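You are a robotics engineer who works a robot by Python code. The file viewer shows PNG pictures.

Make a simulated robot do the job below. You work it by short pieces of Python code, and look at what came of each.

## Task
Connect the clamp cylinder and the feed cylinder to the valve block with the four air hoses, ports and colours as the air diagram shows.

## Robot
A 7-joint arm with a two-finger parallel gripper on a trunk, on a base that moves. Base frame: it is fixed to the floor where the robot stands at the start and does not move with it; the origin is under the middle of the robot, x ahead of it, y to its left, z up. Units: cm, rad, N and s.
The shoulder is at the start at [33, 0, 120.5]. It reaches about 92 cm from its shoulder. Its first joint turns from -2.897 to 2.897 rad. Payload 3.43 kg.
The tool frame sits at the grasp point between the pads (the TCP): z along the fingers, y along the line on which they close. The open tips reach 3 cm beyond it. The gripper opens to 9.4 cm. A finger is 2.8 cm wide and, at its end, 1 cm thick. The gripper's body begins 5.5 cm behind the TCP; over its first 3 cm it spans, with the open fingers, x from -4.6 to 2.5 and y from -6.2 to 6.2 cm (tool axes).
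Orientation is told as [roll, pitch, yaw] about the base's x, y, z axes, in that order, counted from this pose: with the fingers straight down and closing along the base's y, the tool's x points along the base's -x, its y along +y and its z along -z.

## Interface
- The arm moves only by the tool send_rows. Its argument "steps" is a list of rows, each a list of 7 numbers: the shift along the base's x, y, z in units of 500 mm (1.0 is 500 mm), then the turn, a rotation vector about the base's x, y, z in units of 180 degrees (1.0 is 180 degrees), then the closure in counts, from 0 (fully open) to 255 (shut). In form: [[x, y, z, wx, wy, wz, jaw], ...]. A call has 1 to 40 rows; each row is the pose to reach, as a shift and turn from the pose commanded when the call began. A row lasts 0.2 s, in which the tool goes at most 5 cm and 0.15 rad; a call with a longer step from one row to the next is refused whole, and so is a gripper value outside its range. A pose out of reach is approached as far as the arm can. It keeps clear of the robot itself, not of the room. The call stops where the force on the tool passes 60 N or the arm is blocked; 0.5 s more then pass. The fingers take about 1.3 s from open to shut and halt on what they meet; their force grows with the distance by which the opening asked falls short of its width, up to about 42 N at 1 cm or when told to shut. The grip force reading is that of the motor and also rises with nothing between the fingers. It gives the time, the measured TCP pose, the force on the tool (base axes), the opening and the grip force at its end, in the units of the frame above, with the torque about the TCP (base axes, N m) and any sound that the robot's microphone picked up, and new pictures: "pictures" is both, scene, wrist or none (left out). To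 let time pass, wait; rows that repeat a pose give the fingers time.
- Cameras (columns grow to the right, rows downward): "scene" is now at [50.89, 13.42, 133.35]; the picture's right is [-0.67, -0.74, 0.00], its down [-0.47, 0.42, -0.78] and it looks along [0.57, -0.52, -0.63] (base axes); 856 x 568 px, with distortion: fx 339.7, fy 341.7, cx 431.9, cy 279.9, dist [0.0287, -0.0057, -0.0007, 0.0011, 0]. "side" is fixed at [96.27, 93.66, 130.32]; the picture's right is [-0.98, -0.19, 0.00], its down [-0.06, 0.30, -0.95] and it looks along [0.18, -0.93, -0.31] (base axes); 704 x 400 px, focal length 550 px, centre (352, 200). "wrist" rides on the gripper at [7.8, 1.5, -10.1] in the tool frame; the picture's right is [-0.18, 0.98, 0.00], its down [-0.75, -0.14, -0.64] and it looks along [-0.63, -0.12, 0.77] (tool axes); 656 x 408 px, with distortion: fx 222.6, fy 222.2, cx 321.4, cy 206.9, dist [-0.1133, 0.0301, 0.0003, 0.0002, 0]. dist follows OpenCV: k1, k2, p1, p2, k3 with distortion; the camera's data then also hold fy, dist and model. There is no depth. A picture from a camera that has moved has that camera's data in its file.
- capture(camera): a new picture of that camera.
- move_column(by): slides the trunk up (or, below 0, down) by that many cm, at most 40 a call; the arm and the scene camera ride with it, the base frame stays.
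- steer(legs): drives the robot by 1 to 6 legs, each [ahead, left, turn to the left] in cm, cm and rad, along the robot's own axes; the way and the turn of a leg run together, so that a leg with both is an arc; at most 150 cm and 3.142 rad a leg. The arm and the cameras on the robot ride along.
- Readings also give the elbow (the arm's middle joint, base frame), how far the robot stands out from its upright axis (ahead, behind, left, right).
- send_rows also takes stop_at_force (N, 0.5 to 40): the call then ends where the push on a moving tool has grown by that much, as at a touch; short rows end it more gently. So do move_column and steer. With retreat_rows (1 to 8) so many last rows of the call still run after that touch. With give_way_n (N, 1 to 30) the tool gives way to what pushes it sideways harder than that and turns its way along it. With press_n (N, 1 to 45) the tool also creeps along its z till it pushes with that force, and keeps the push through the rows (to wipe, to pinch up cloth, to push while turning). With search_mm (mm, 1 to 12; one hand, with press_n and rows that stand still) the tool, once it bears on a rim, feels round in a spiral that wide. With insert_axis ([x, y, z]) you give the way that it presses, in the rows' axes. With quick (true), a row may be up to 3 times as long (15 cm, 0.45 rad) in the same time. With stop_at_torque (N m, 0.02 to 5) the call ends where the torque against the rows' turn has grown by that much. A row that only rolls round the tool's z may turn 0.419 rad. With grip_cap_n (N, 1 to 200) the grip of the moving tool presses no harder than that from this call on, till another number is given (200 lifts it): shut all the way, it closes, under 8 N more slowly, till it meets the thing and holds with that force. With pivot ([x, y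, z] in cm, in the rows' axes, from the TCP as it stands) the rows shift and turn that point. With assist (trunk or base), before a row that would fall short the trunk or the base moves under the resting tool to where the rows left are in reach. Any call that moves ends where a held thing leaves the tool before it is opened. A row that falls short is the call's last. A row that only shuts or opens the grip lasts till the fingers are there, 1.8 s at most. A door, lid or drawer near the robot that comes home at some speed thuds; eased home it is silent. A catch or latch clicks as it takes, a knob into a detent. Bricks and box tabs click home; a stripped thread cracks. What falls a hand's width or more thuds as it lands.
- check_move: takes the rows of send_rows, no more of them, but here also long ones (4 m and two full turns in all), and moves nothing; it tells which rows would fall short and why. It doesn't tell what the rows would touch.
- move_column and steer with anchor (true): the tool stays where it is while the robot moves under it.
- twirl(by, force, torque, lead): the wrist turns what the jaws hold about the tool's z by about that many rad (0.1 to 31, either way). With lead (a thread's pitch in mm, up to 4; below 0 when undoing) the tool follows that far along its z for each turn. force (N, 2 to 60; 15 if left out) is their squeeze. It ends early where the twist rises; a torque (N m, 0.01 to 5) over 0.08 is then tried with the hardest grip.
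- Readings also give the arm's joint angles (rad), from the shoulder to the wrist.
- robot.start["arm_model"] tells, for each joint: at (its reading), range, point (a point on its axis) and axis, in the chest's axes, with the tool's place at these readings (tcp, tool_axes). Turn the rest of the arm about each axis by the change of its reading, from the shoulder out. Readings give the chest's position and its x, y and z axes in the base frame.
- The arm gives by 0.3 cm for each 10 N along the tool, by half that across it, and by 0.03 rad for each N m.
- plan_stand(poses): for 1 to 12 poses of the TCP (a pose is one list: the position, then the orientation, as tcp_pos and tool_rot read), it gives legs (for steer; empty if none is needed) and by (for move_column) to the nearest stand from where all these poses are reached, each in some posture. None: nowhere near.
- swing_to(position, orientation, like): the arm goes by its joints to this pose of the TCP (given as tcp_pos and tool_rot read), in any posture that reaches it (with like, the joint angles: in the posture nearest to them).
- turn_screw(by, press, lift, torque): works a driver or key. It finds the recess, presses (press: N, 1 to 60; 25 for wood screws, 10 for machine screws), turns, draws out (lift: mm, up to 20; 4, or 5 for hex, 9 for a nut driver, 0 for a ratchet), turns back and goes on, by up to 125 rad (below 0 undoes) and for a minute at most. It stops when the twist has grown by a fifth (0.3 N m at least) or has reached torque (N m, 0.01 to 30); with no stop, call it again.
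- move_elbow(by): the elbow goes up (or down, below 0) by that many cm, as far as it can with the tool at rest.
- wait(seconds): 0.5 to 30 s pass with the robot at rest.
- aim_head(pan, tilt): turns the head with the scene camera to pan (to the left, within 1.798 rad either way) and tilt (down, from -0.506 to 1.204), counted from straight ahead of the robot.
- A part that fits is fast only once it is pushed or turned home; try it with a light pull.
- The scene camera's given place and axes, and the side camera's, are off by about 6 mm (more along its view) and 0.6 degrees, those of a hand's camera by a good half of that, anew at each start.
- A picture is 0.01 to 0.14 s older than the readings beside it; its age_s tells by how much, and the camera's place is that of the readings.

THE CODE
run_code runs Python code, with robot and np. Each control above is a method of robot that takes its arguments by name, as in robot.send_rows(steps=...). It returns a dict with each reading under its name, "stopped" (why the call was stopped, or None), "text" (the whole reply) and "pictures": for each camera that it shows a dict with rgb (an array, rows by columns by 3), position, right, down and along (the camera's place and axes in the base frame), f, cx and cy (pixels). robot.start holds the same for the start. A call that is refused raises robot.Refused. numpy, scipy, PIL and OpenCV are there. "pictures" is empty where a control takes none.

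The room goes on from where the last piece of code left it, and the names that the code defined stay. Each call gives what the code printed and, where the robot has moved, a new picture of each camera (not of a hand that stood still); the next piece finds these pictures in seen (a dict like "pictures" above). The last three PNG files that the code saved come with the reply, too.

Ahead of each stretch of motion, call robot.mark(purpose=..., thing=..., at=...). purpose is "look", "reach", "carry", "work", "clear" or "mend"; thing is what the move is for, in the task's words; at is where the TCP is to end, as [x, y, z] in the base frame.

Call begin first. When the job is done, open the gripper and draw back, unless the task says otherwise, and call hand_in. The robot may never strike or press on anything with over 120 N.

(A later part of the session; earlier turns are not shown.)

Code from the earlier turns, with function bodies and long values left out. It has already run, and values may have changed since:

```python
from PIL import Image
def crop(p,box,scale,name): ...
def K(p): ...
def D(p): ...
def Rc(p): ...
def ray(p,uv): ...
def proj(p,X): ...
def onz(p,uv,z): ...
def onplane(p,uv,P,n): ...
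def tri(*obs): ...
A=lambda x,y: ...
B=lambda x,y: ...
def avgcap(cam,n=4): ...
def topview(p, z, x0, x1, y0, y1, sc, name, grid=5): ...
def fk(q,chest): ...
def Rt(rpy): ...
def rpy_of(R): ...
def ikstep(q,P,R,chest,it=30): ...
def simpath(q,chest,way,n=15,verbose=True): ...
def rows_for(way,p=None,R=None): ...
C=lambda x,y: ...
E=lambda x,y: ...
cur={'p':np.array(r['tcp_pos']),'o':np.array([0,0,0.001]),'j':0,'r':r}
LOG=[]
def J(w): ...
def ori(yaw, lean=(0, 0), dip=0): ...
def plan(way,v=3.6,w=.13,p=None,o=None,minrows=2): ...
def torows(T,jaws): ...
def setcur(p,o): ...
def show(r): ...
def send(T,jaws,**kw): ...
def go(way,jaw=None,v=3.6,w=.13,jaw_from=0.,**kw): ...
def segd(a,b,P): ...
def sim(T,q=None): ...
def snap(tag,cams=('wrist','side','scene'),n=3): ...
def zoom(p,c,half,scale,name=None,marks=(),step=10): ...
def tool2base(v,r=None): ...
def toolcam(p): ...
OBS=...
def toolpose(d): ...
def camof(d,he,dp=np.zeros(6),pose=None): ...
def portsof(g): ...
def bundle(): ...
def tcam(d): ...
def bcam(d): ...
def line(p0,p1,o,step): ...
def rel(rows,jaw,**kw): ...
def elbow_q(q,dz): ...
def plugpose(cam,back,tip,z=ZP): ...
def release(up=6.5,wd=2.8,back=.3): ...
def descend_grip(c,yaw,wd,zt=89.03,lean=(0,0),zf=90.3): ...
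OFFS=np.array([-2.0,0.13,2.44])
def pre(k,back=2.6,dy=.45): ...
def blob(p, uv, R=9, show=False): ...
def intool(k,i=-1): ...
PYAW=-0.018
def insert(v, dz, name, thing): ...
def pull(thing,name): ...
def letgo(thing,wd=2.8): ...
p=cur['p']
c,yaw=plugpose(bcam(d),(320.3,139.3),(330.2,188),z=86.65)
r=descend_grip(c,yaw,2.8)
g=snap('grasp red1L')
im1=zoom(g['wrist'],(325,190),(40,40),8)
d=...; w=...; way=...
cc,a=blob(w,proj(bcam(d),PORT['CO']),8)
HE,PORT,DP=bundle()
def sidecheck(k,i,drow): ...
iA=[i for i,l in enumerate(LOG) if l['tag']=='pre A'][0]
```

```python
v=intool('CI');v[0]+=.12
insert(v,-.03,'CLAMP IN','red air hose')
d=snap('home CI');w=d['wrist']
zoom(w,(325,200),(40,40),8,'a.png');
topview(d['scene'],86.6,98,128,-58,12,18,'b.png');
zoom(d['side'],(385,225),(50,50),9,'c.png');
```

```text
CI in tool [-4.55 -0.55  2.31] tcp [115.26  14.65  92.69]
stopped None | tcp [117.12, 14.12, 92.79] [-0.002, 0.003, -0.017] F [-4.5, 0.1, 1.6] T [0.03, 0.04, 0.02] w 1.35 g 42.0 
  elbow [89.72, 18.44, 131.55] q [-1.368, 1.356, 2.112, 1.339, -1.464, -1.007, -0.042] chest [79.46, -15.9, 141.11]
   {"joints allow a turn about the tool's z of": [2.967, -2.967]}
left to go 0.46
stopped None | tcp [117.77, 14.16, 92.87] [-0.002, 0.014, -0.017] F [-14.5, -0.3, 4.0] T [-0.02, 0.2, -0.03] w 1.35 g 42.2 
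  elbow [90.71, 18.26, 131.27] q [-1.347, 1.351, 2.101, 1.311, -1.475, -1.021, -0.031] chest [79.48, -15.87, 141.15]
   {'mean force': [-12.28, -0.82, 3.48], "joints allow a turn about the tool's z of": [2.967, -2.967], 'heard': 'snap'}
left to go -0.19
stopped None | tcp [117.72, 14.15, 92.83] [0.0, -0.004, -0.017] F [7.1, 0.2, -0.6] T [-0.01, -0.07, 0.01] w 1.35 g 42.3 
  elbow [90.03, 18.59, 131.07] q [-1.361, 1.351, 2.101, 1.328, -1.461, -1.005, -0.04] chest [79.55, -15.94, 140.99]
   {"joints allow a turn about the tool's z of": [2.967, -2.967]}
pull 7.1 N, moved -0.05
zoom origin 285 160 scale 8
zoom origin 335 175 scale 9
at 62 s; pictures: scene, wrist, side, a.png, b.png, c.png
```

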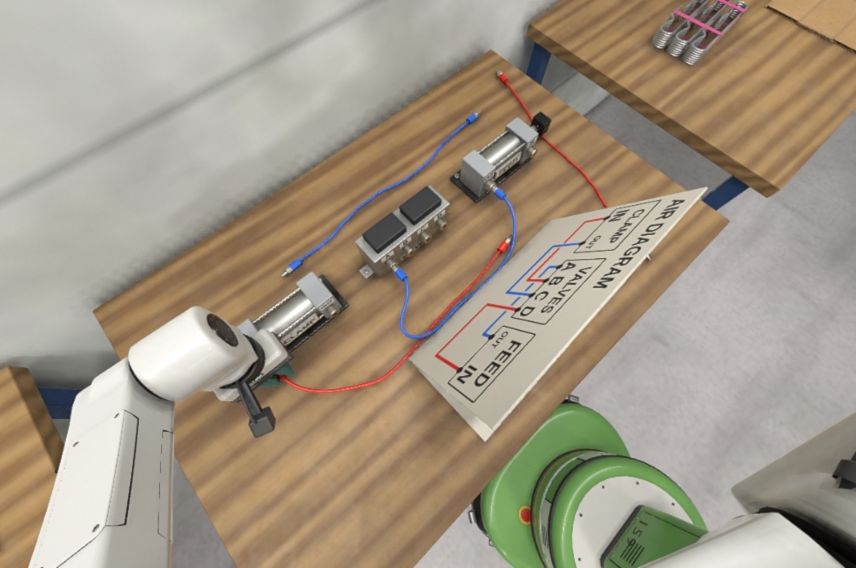

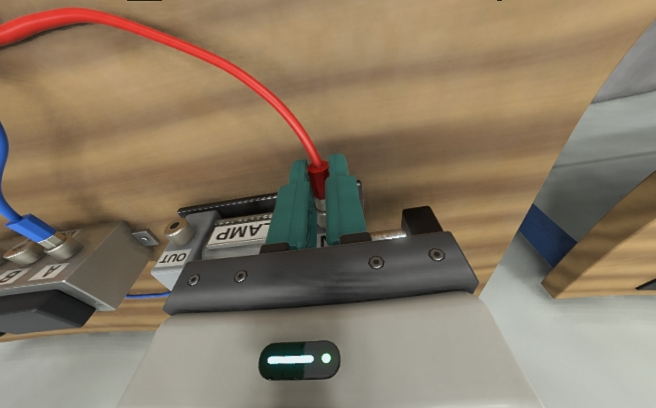

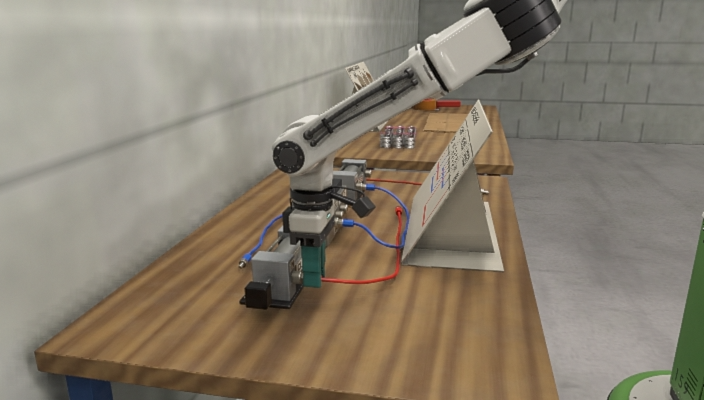

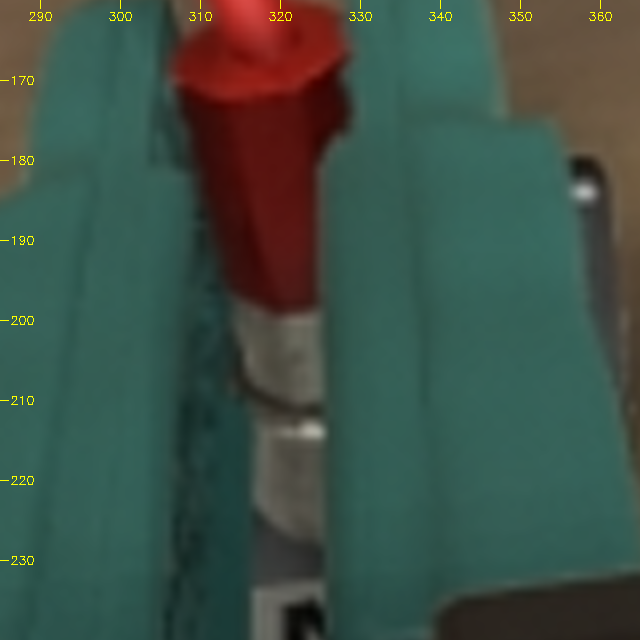

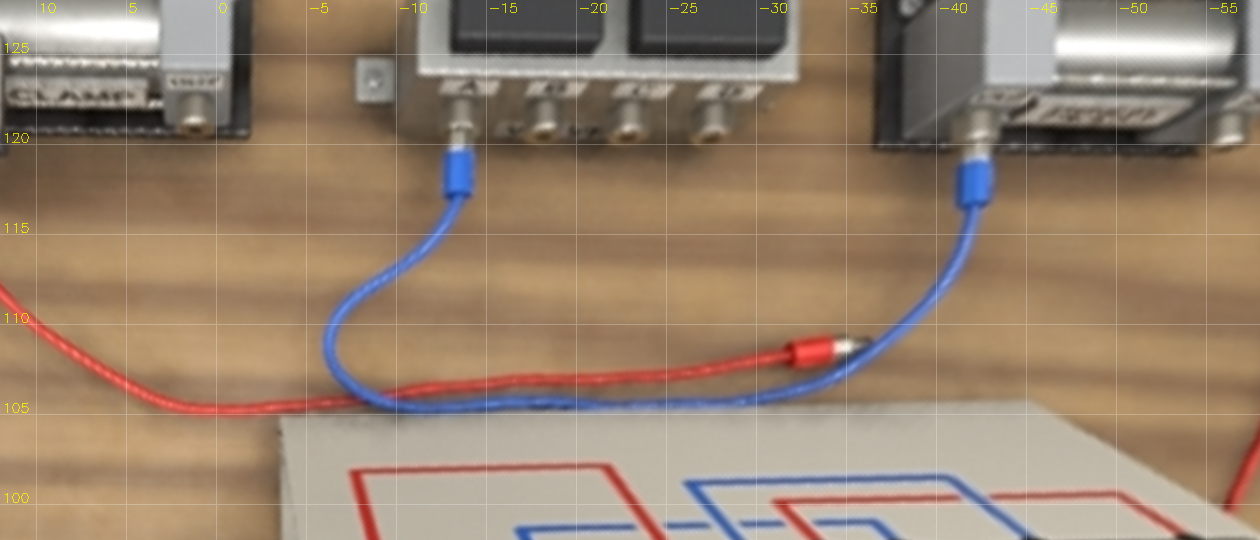

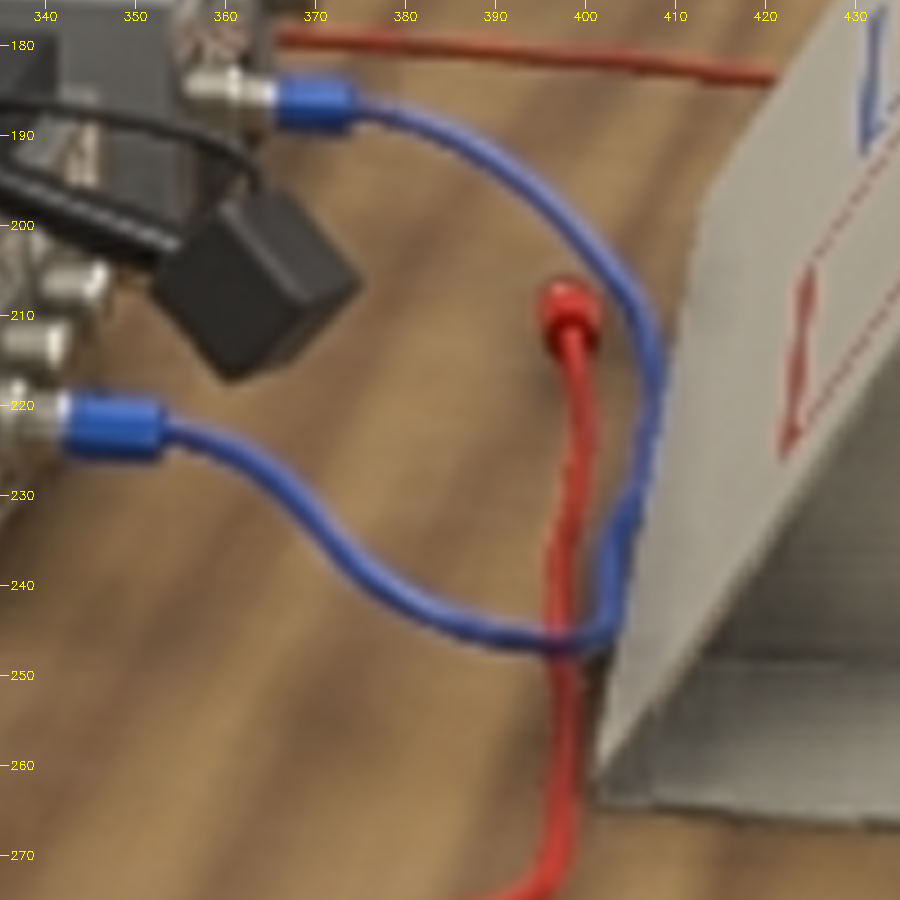

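```python
letgo('red air hose at CLAMP IN',2.4)
c,yaw=np.array([108.6,-33.0,86.6]),-1.44
u=np.array([np.cos(yaw),np.sin(yaw),0])
robot.mark(purpose="reach",thing="red air hose, second plug",at=[108.6,-33,89])
p=cur['p']
way=[(p+[-.5,-.1,4],ori(-.03)),([113,-10,99],ori(-.75)),([109.5,-27.5,97],ori(yaw+.05)),(np.r_[(c-2*u)[:2],93.2],ori(yaw))]
sim(plan(way))
go(way)
d=snap('above red1R');w=d['wrist']
zoom(w,(320,170),(70,70),7,'a.png');
zoom(d['side'],(395,205),(40,40),10,'b.png');
```

```text
stopped None | tcp [117.78, 14.12, 92.9] [-0.005, 0.008, -0.019] F [-0.1, 0.9, 0.2] T [0.01, -0.01, -0.02] w 2.36 g 0.0 
  elbow [90.66, 18.54, 131.07] q [-1.354, 1.349, 2.098, 1.318, -1.468, -1.019, -0.035] chest [79.51, -15.93, 140.99]
   {'mean force': [0.57, -0.17, -0.55], "joints allow a turn about the tool's z of": [2.967, -2.967]}
rows 17 dist to card upper/fore/hand/finger/cam [22.47 16.11  8.96  4.6  12.24] elbow [111.08  -1.18 127.77] q [-0.53  1.26  2.12  1.89 -1.06 -1.18 -0.12] err 0.000
stopped None | tcp [108.34, -31.11, 93.09] [-0.001, 0.015, -1.44] F [-0.5, 0.3, -0.2] T [-0.01, -0.01, -0.03] w 2.36 g 0.0 
  elbow [110.01, -0.55, 126.11] q [-0.552, 1.206, 2.087, 1.887, -1.038, -1.25, -0.082] chest [79.59, -15.87, 141.26]
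   {"joints allow a turn about the tool's z of": [3.316, -3.84]}
zoom origin 250 100 scale 7
zoom origin 355 165 scale 10
at 68 s; pictures: scene, wrist, side, a.png, b.png
```

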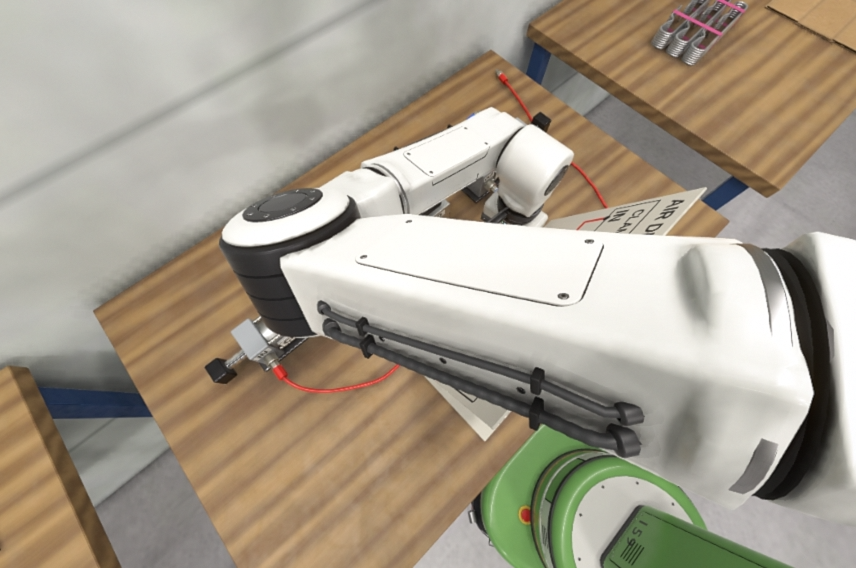

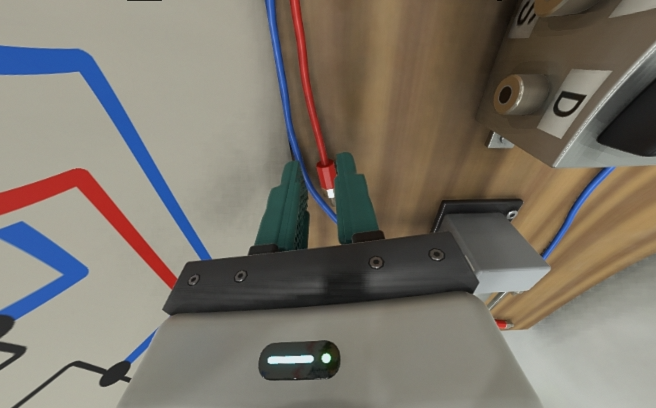

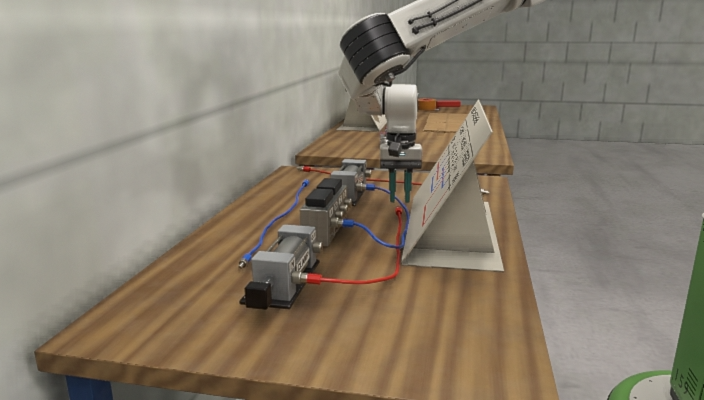

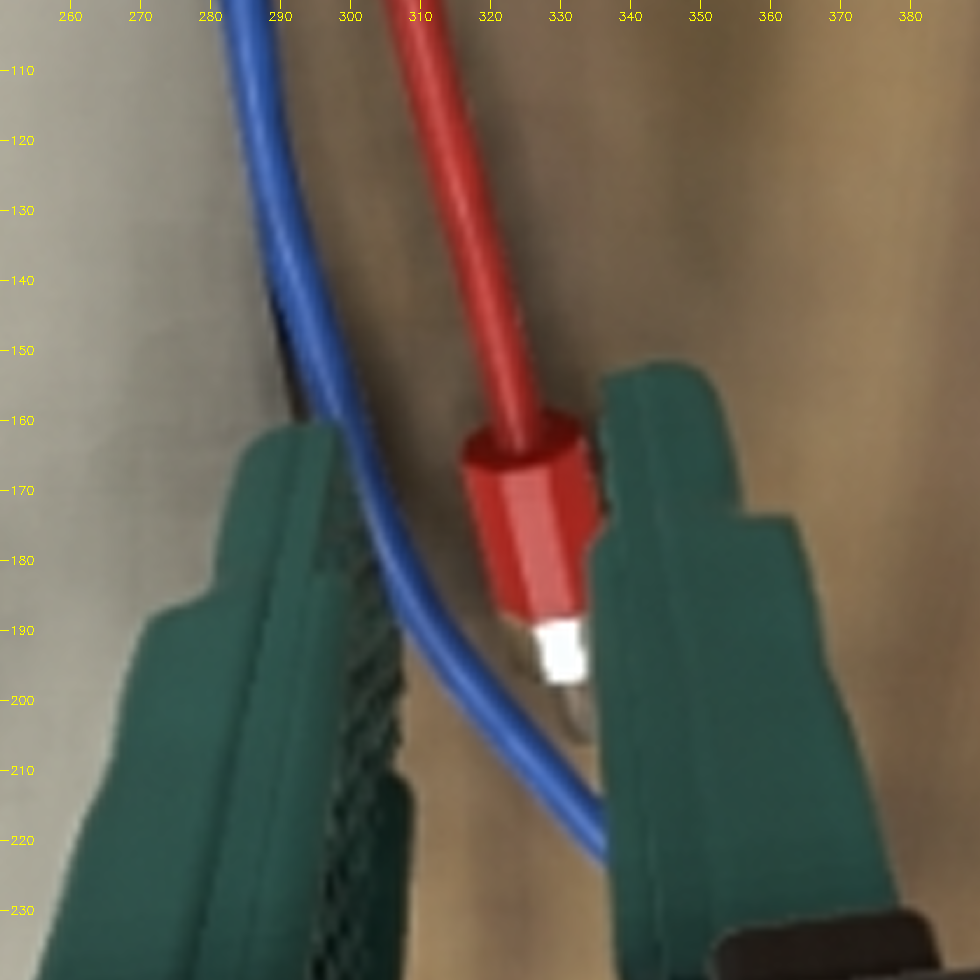

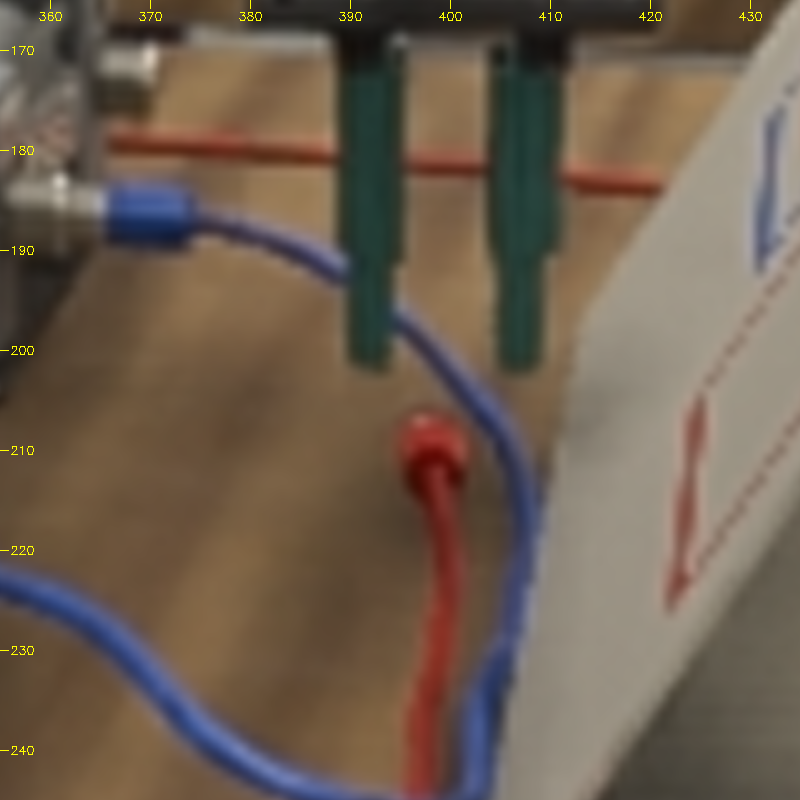

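```python
bc=bcam(d)
c,yaw=plugpose(bc,(324.7,163),(333.3,206),z=86.65)
u=np.array([np.cos(yaw),np.sin(yaw),0]);n=np.array([-u[1],u[0],0])
sdc=d['side']
print('plug in side',proj(sdc,c))
off=np.array([398.2,210.2])-proj(sdc,c);print(off)
poly=np.array([(380,188.4),(388,192),(395,196.7),(400,202),(404,207.2),(406.6,212),(407.6,217),(407.3,223),(406,230)])
dense=np.concatenate([np.linspace(a,b,40) for a,b in zip(poly[:-1],poly[1:])])
for uv in[(285,100),(286.5,120),(291.5,140),(298.5,160),(305.5,180),(312,192),(320,202),(328,212),(335,220)]:
    zs=np.linspace(86,90,81);X=np.array([onz(bc,uv,z) for z in zs]);e=np.linalg.norm((proj(sdc,X)+off)[:,None]-dense[None],axis=2).min(1);k=e.argmin()
    print(uv,X[k],'e %.2f'%e[k],'along %.2f left %.2f'%((X[k]-c)@u,(X[k]-c)@n))
for uv in[(309,100),(314.3,120),(319.3,140)]:
    X=onz(bc,uv,86.5)-c;print('red along %.2f left %.2f'%(X@u,X@n))
for uv in[(289,140),(293,160)]:
    X=onz(bc,uv,86.1);print('card foot',X,(X-c)@u,(X-c)@n)
```

```text
centre [108.71 -33.31  86.65] yaw -1.442 len 4.77
plug in side [399.45 210.43]
[-1.25 -0.23]
(285, 100) [106.45 -26.2   89.45] e 0.04 along -7.34 left -1.33
(286.5, 120) [106.15 -27.78  88.25] e 0.21 along -5.81 left -1.83
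(291.5, 140) [106.2  -29.46  87.7 ] e 0.57 along -4.14 left -1.99
(298.5, 160) [106.42 -31.53  86.95] e 0.35 along -2.06 left -2.05
(305.5, 180) [106.69 -34.07  86.05] e 0.10 along 0.49 left -2.11
(312, 192) [107.2  -35.25  86.35] e 0.06 along 1.73 left -1.75
(320, 202) [107.93 -35.87  87.15] e 0.03 along 2.43 left -1.10
(328, 212) [108.63 -36.7   87.65] e 0.06 along 3.35 left -0.51
(335, 220) [109.26 -37.48  87.95] e 0.05 along 4.20 left 0.01
red along -6.42 left -0.22
red along -4.92 left -0.14
red along -3.27 left -0.07
card foot [105.73 -30.1   86.1 ] -3.5742397970808595 -2.5474686012137964
card foot [105.81 -31.94  86.1 ] -1.7388221173406482 -2.6968612807252317
at 68 s; pictures: none, as the robot has not moved
```

```python
cc,a=blob(w,proj(bc,PORT['D']),10);print(cc,proj(bc,PORT['D']));OBS[len(LOG)-1]={'D':tuple(cc)}
o=ori(yaw);G=np.r_[(c+.30*n)[:2],0]
go([(G-1.5*u+[0,0,90.6],o)],v=2)
T=np.array([np.r_[G+a*u+[0,0,z],o] for a,z in[(-1.35,90.1),(-1.15,89.65),(-.85,89.3),(-.45,89.12),(-.15,89.06),(0,89.05)]])
r=send(T,cur['j'],stop_at_force=3)
d=snap('pregrasp red1R');w=d['wrist']
zoom(w,(320,180),(50,50),9,'a.png');
```

```text
[504.63  94.46] [502.98  94.84]
stopped None | tcp [108.92, -31.87, 90.43] [-0.001, 0.015, -1.442] F [-1.1, -0.3, 0.6] T [-0.01, 0.03, -0.01] w 2.36 g 0.0 
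  elbow [109.97, -2.03, 124.83] q [-0.527, 1.162, 2.1, 1.805, -1.016, -1.218, -0.054] chest [79.59, -15.87, 141.26]
   {"joints allow a turn about the tool's z of": [3.316, -3.84]}
stopped stopped in row 4: the force on the tool changed by as much as was asked; the commanded pose now lies on the row's line, as far along as the tool got | tcp [108.87, -32.31, 89.59] [-0.004, 0.01, -1.44] F [0.3, -1.3, 4.9] T [-0.09, 0.09, 0.03] w 2.36 g 0.1 
  elbow [109.75, -2.36, 124.17] q [-0.51, 1.152, 2.108, 1.775, -1.014, -1.196, -0.052] chest [79.58, -15.88, 141.24]
   {"joints allow a turn about the tool's z of": [3.316, -3.84], 'stopped in row 4': "the force on the tool changed by as much as was asked; the commanded pose now lies on the row's line, as far along as the tool got"}
zoom origin 270 130 scale 9
at 70 s; pictures: scene, wrist, side, a.png
```

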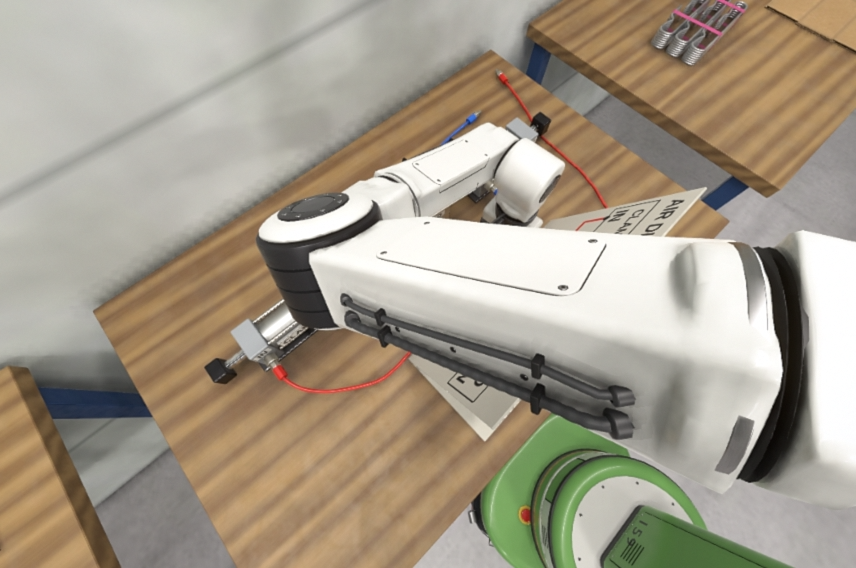

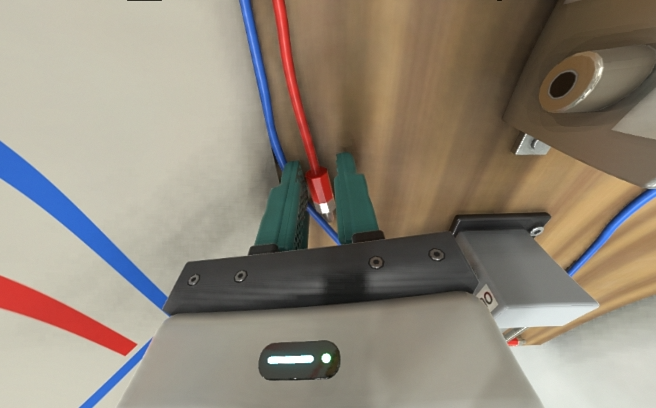

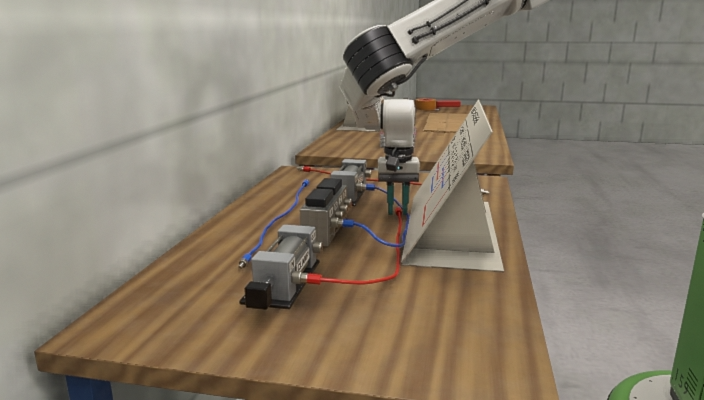

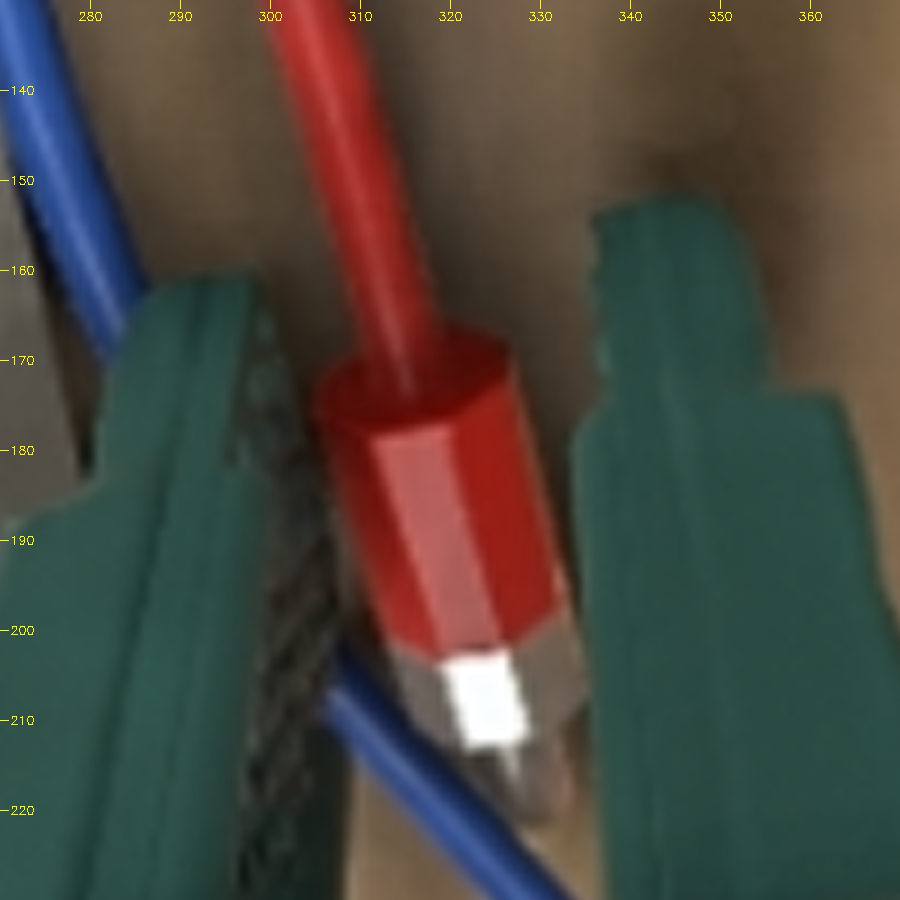

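```python
tc=tcam(d);tb=onz(tc,(316,177.7),2.2);tf=onz(tc,(322.7,202.7),2.2);print(tb,tf,'ref',onz(tc,(317.5,169.8),1.6),onz(tc,(324,197.7),1.6))
fw=(onz(tc,(317.5,169.8),1.6)[0]+onz(tc,(324,197.7),1.6)[0]-tb[0]-tf[0])/2;print('forward',fw)
robot.mark(purpose="mend",thing="red air hose, second plug",at=[109.7,-33,89.05])
p=cur['p'].copy();cur['p']=p+[0,0,-.15]
T=np.array([np.r_[p+a*u+l*n+[0,0,z-p[2]],o] for a,l,z in[(0,.05,89.72),(0,.45,89.72),(.1,.8,89.65),(.25,.85,89.3),(fw*.6,.88,89.12),(fw,.9,89.05)]])
r=send(T,cur['j'],stop_at_force=4)
d=snap('pregrasp red1R');w=d['wrist']
zoom(w,(320,180),(50,50),9,'a.png');
```

```text
[ 0.28 -0.29  2.2 ] [-1.89 -0.24  2.2 ] ref [1.2  0.01 1.6 ] [-1.    0.01  1.6 ]
forward 0.9040725552617914
stopped stopped in row 6: the force on the tool changed by as much as was asked; the commanded pose now lies on the row's line, as far along as the tool got | tcp [109.82, -32.74, 89.0] [0.001, 0.004, -1.448] F [-0.8, -0.4, 0.7] T [0.02, 0.02, 0.03] w 2.36 g 0.2 
  elbow [110.0, -3.04, 124.16] q [-0.499, 1.141, 2.1, 1.737, -1.016, -1.18, -0.019] chest [79.59, -15.87, 141.25]
   {"joints allow a turn about the tool's z of": [3.316, -3.84], 'stopped in row 6': "the force on the tool changed by as much as was asked; the commanded pose now lies on the row's line, as far along as the tool got"}
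zoom origin 270 130 scale 9
at 72 s; pictures: scene, wrist, side, a.png
```

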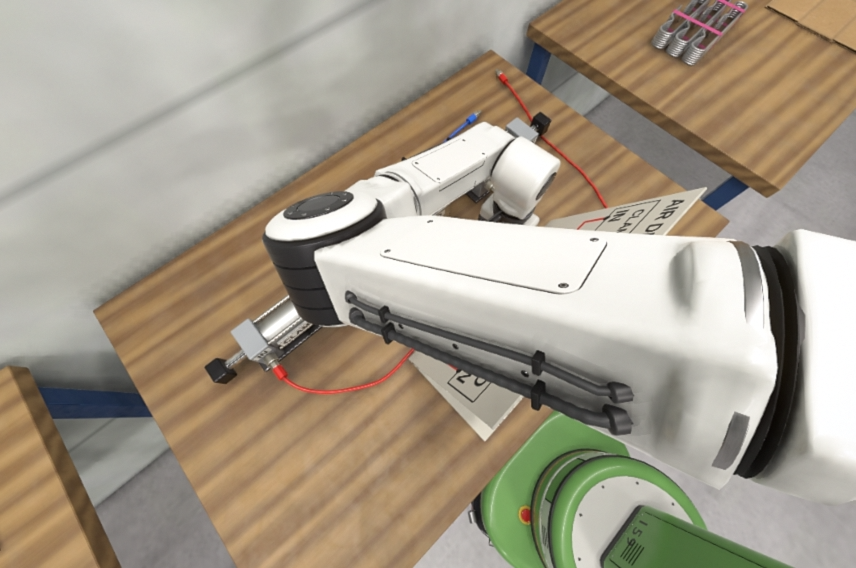

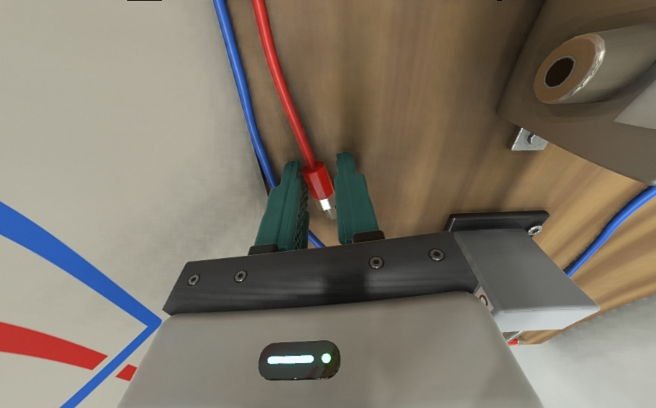

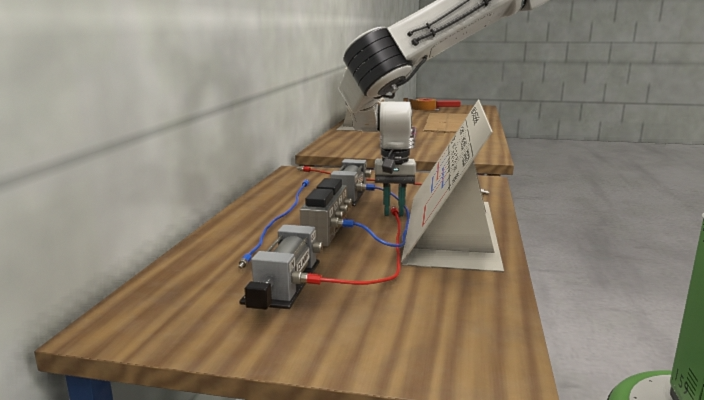

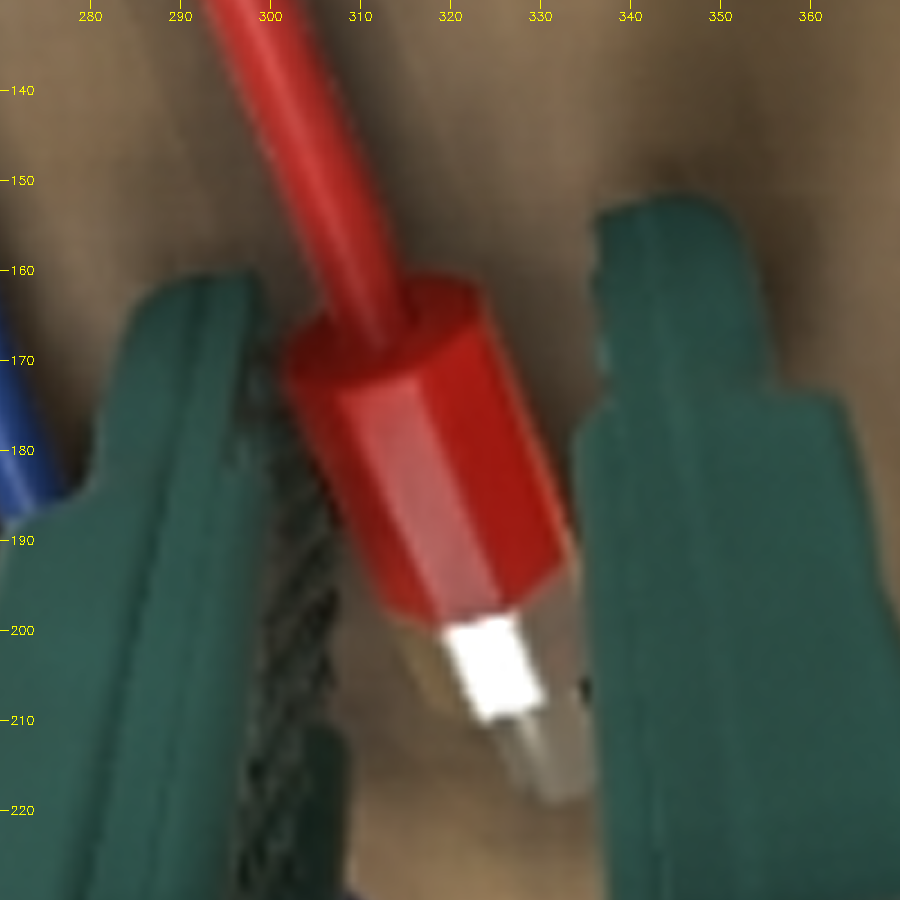

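```python
robot.mark(purpose="reach",thing="red air hose, second plug",at=[109.8,-32.7,89])
r=send(np.array([np.r_[cur['p'],cur['o']]]),255)
g=snap('grasp red1R');im1=zoom(g['wrist'],(325,190),(40,40),8)
if 1.2<r['gripper_width']<1.55:
    robot.mark(purpose="carry",thing="red air hose, second plug, to valve port B",at=[float(x) for x in PORT['B']+OFFS])
    way=[([109.8,-30,90],ori(-1.44)),([109.8,-22,90.8],ori(-1.3)),([111.3,-17.5,92.2],ori(-.7)),(pre('B'),ori(PYAW))]
    sim(plan(way,v=2.2));go(way,v=2.2)
    d=snap('pre B');w=d['wrist']
    Image.fromarray(np.hstack([im1,zoom(w,(325,205),(40,40),8,marks=[proj(bcam(d),PORT['B'])])])).save('a.png')
    zoom(d['side'],(352,215),(30,30),14,'b.png');
```

```text
stopped None | tcp [109.82, -32.72, 89.0] [0.003, -0.001, -1.448] F [-0.2, 0.2, 1.2] T [0.0, 0.07, 0.01] w 1.36 g 42.3 
  elbow [109.96, -2.88, 124.12] q [-0.503, 1.141, 2.1, 1.738, -1.014, -1.176, -0.019] chest [79.58, -15.87, 141.25]
   {'mean force': [-0.76, -0.2, 0.88], "joints allow a turn about the tool's z of": [3.316, -3.84]}
zoom origin 285 150 scale 8
rows 17 dist to card upper/fore/hand/finger/cam [18.11 15.44  8.27  4.13  9.6 ] elbow [ 98.84  10.66 123.51] q [-1.05  1.11  1.99  1.82 -1.01 -1.32 -0.92] err 0.000
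stopped None | tcp [114.59, -16.61, 92.86] [0.001, -0.005, -0.019] F [-0.6, 0.3, -2.1] T [-0.02, -0.02, -0.06] w 1.36 g 41.8 
  elbow [98.93, 11.03, 123.42] q [-1.051, 1.115, 1.99, 1.826, -1.004, -1.323, -0.925] chest [79.61, -15.86, 141.05]
   {"joints allow a turn about the tool's z of": [4.189, -2.967]}
zoom origin 285 165 scale 8
zoom origin 322 185 scale 14
at 77 s; pictures: scene, wrist, side, a.png, b.png
```

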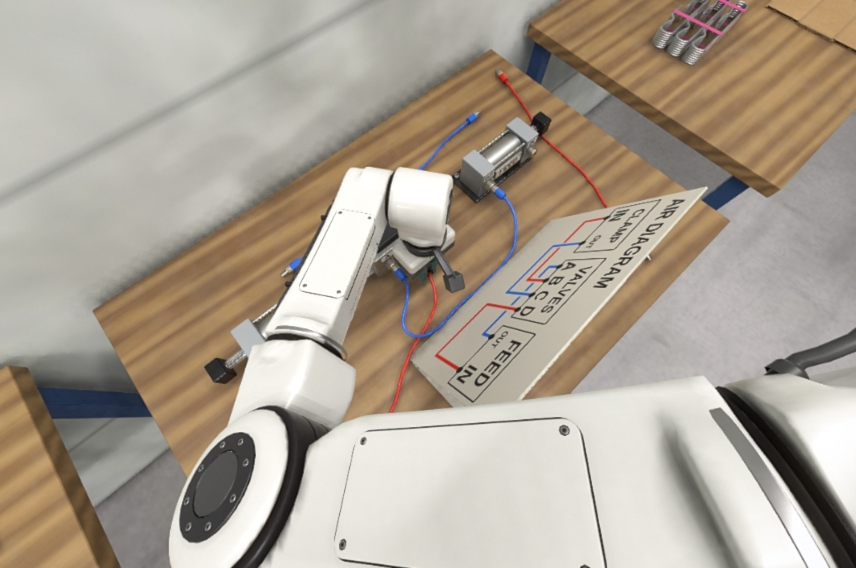

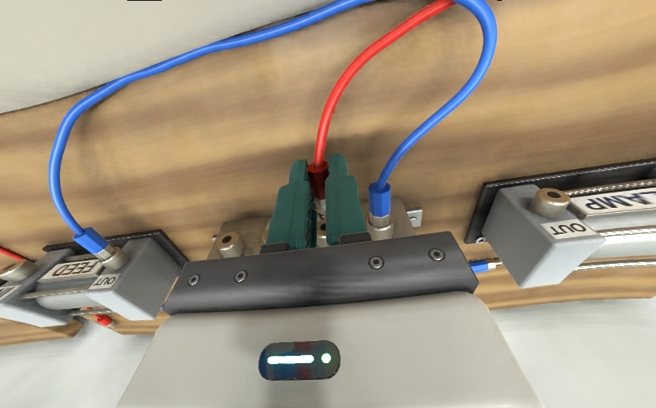

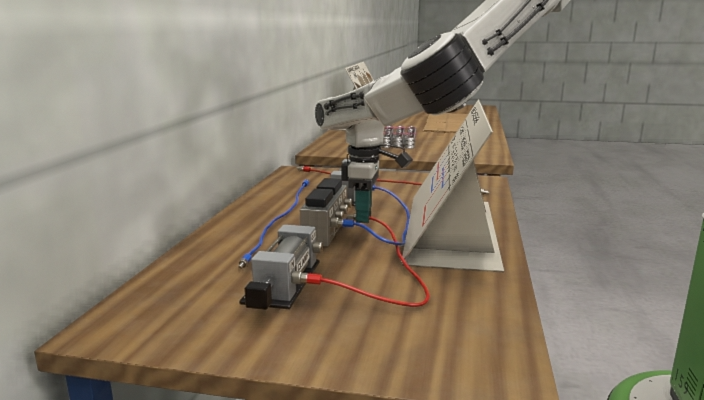

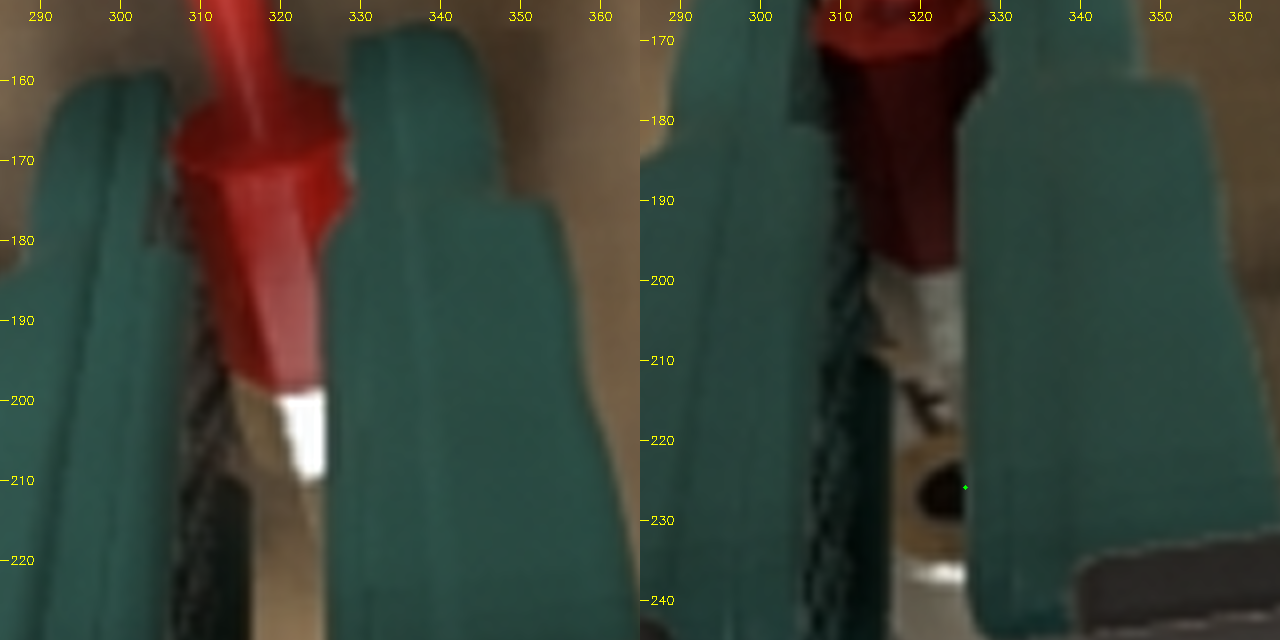

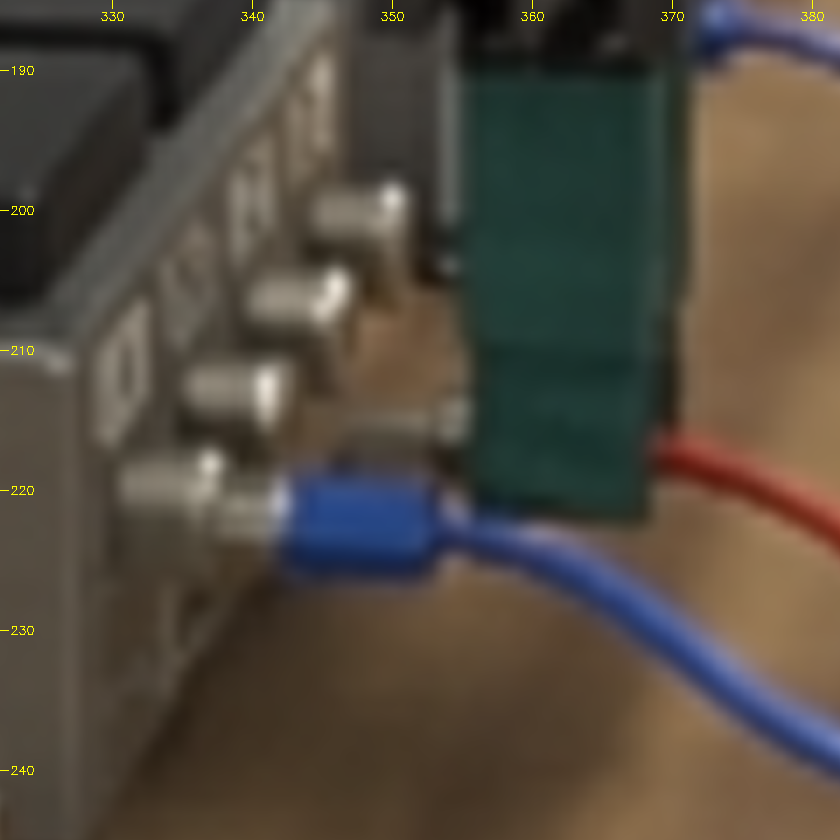

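```python
ob={'B':(324.9,226.2)}
for k in('D','CO'):
    uv=proj(bcam(d),PORT[k]);cc,a=blob(w,uv,9);print(k,uv,cc,a);ob[k]=tuple(cc)
OBS[len(LOG)-1]=ob
HE,PORT,DP=bundle();print(PORT)
intool('FO',3);intool('A',iA);intool('CI',[i for i,l in enumerate(LOG) if l['tag']=='pre CI'][0])
sidecheck('B',-1,216.2-214.8)
v=intool('B');v[0]+=.1
dz=float(np.clip(2.26-v[2],-.25,.25));print(dz)
insert(v,dz,'valve port B','red air hose')
d=snap('home B');w=d['wrist']
zoom(w,(345,200),(60,40),8,'a.png');
```

```text
D [226.75 238.6 ] [226.4  239.03] 45.97222222222222
CO [553.94 193.74] [553.32 194.37] 61.111111111111114
cost 9.2 he [0.26, 0.1224, -0.2029, 0.004, -0.0027, 0.0031] line [119.1593, -0.0189, 90.3978] sd [0.04 0.   0.18] plug [114.98 -26.6  115.05 -24.42  87.39]
{'CI': array([119.8 ,  14.01,  90.4 ]), 'CO': array([119.56,   1.03,  90.4 ]), 'A': array([119.29, -12.86,  90.4 ]), 'B': array([119.21, -17.27,  90.4 ]), 'C': array([119.13, -21.67,  90.4 ]), 'D': array([119.04, -26.07,  90.4 ]), 'FO': array([118.78, -39.98,  90.4 ]), 'FI': array([118.54, -52.96,  90.4 ])}
FO in tool [-4.54 -0.5   2.2 ] tcp [114.25 -39.4   92.61]
A in tool [-4.74 -0.36  2.25] tcp [114.57 -12.44  92.67]
CI in tool [-4.55 -0.54  2.3 ] tcp [115.26  14.65  92.69]
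B in tool [-4.62 -0.55  2.52] tcp [114.59 -16.63  92.9 ]
   expected rows 1.37; nipple lower by 0.01; plug axis z 2.53
B in tool [-4.62 -0.55  2.52] tcp [114.59 -16.63  92.9 ]
-0.25
stopped stopped in row 8: the force on the tool changed by as much as was asked; the commanded pose now lies on the row's line, as far along as the tool got | tcp [115.95, -17.07, 92.82] [0.003, -0.007, -0.018] F [0.7, 0.0, 0.8] T [-0.03, -0.06, 0.01] w 1.36 g 41.6 
  elbow [99.61, 10.12, 123.26] q [-1.018, 1.105, 1.963, 1.784, -1.011, -1.325, -0.909] chest [79.62, -15.86, 141.05]
   {"joints allow a turn about the tool's z of": [4.189, -4.189], 'stopped in row 8': "the force on the tool changed by as much as was asked; the commanded pose now lies on the row's line, as far along as the tool got"}
left to go 1.15
NOT IN
zoom origin 285 160 scale 8
at 79 s; pictures: scene, wrist, side, a.png
```

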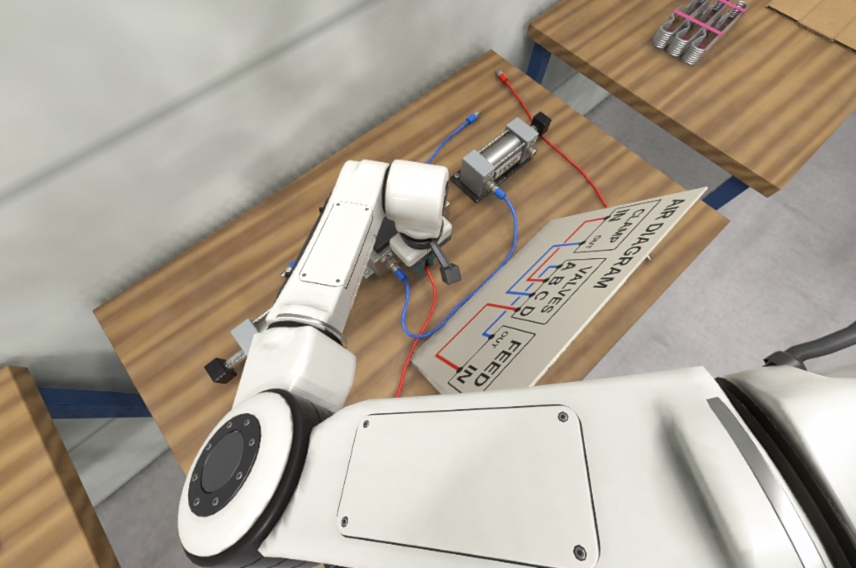

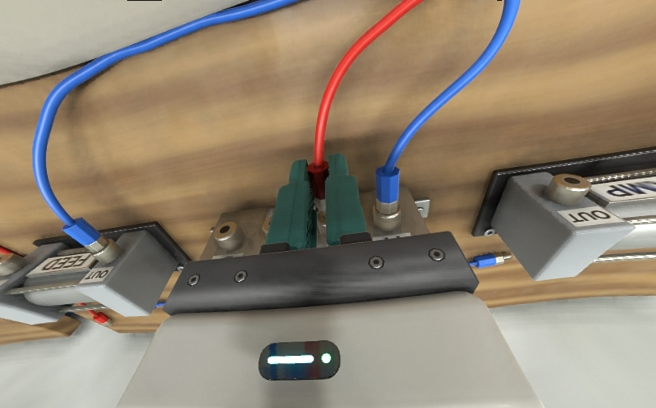

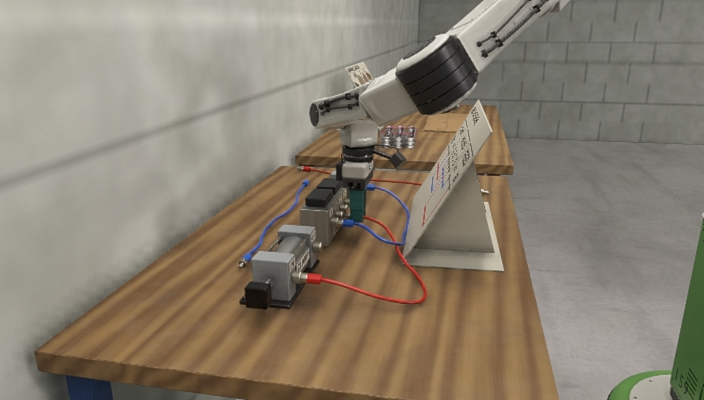

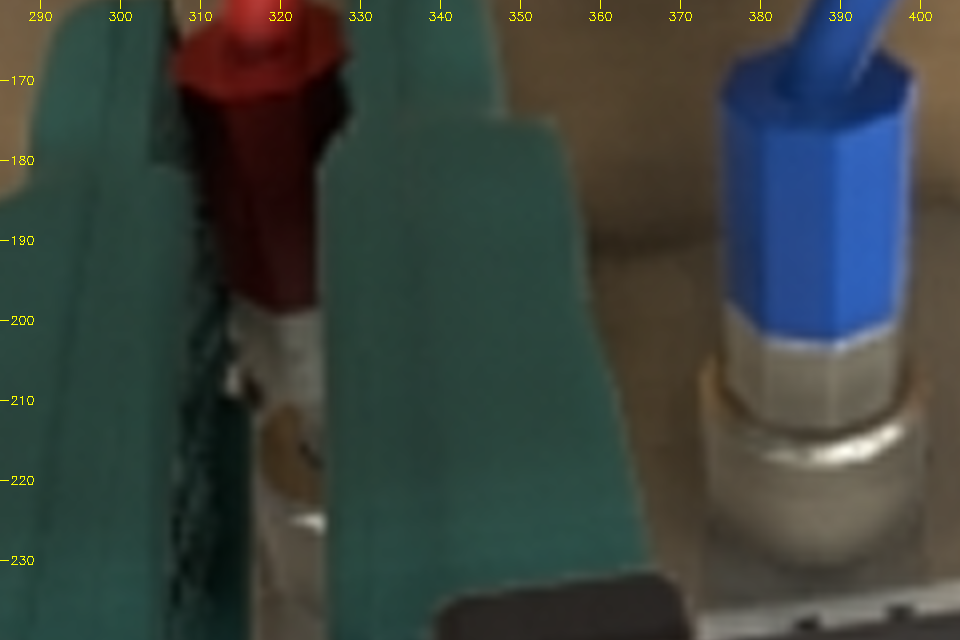

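```python
ob={}
for k in('D','CO'):
    uv=proj(bcam(d),PORT[k]);cc,a=blob(w,uv,9);print(k,uv,cc,a);ob[k]=tuple(cc)
OBS[len(LOG)-1]=ob
HE,PORT,DP=bundle();v=intool('B')
dd=snap('rim B',n=10)
tc=tcam(dd);th=np.linspace(0,2*np.pi,17)
mk=[proj(tc,np.c_[np.full(17,v[0]),v[1]+rr*np.cos(th),v[2]+rr*np.sin(th)]) for rr in(.38,.9)]
a=zoom(dd['wrist'],(325,212),(18,18),20);b=zoom(dd['wrist'],(325,212),(18,18),20,marks=mk)
Image.fromarray(np.hstack([a,b])).save('a.png')
zoom(dd['side'],(346,214),(16,14),28,'b.png');
```

```text
D [223.05 229.14] [224.24 229.04] 49.27777777777778
CO [570.91 179.84] [571.49 180.2 ] 67.52777777777777
cost 9.9 he [0.2686, 0.1258, -0.195, 0.0044, -0.0028, 0.0032] line [119.1575, -0.0188, 90.3904] sd [0.04 0.   0.18] plug [114.98 -26.59 115.05 -24.41  87.38]
B in tool [-3.26 -0.03  2.35] tcp [115.93 -17.16  92.72]
zoom origin 307 194 scale 20
zoom origin 307 194 scale 20
zoom origin 330 200 scale 28
at 79 s; pictures: a.png, b.png
```

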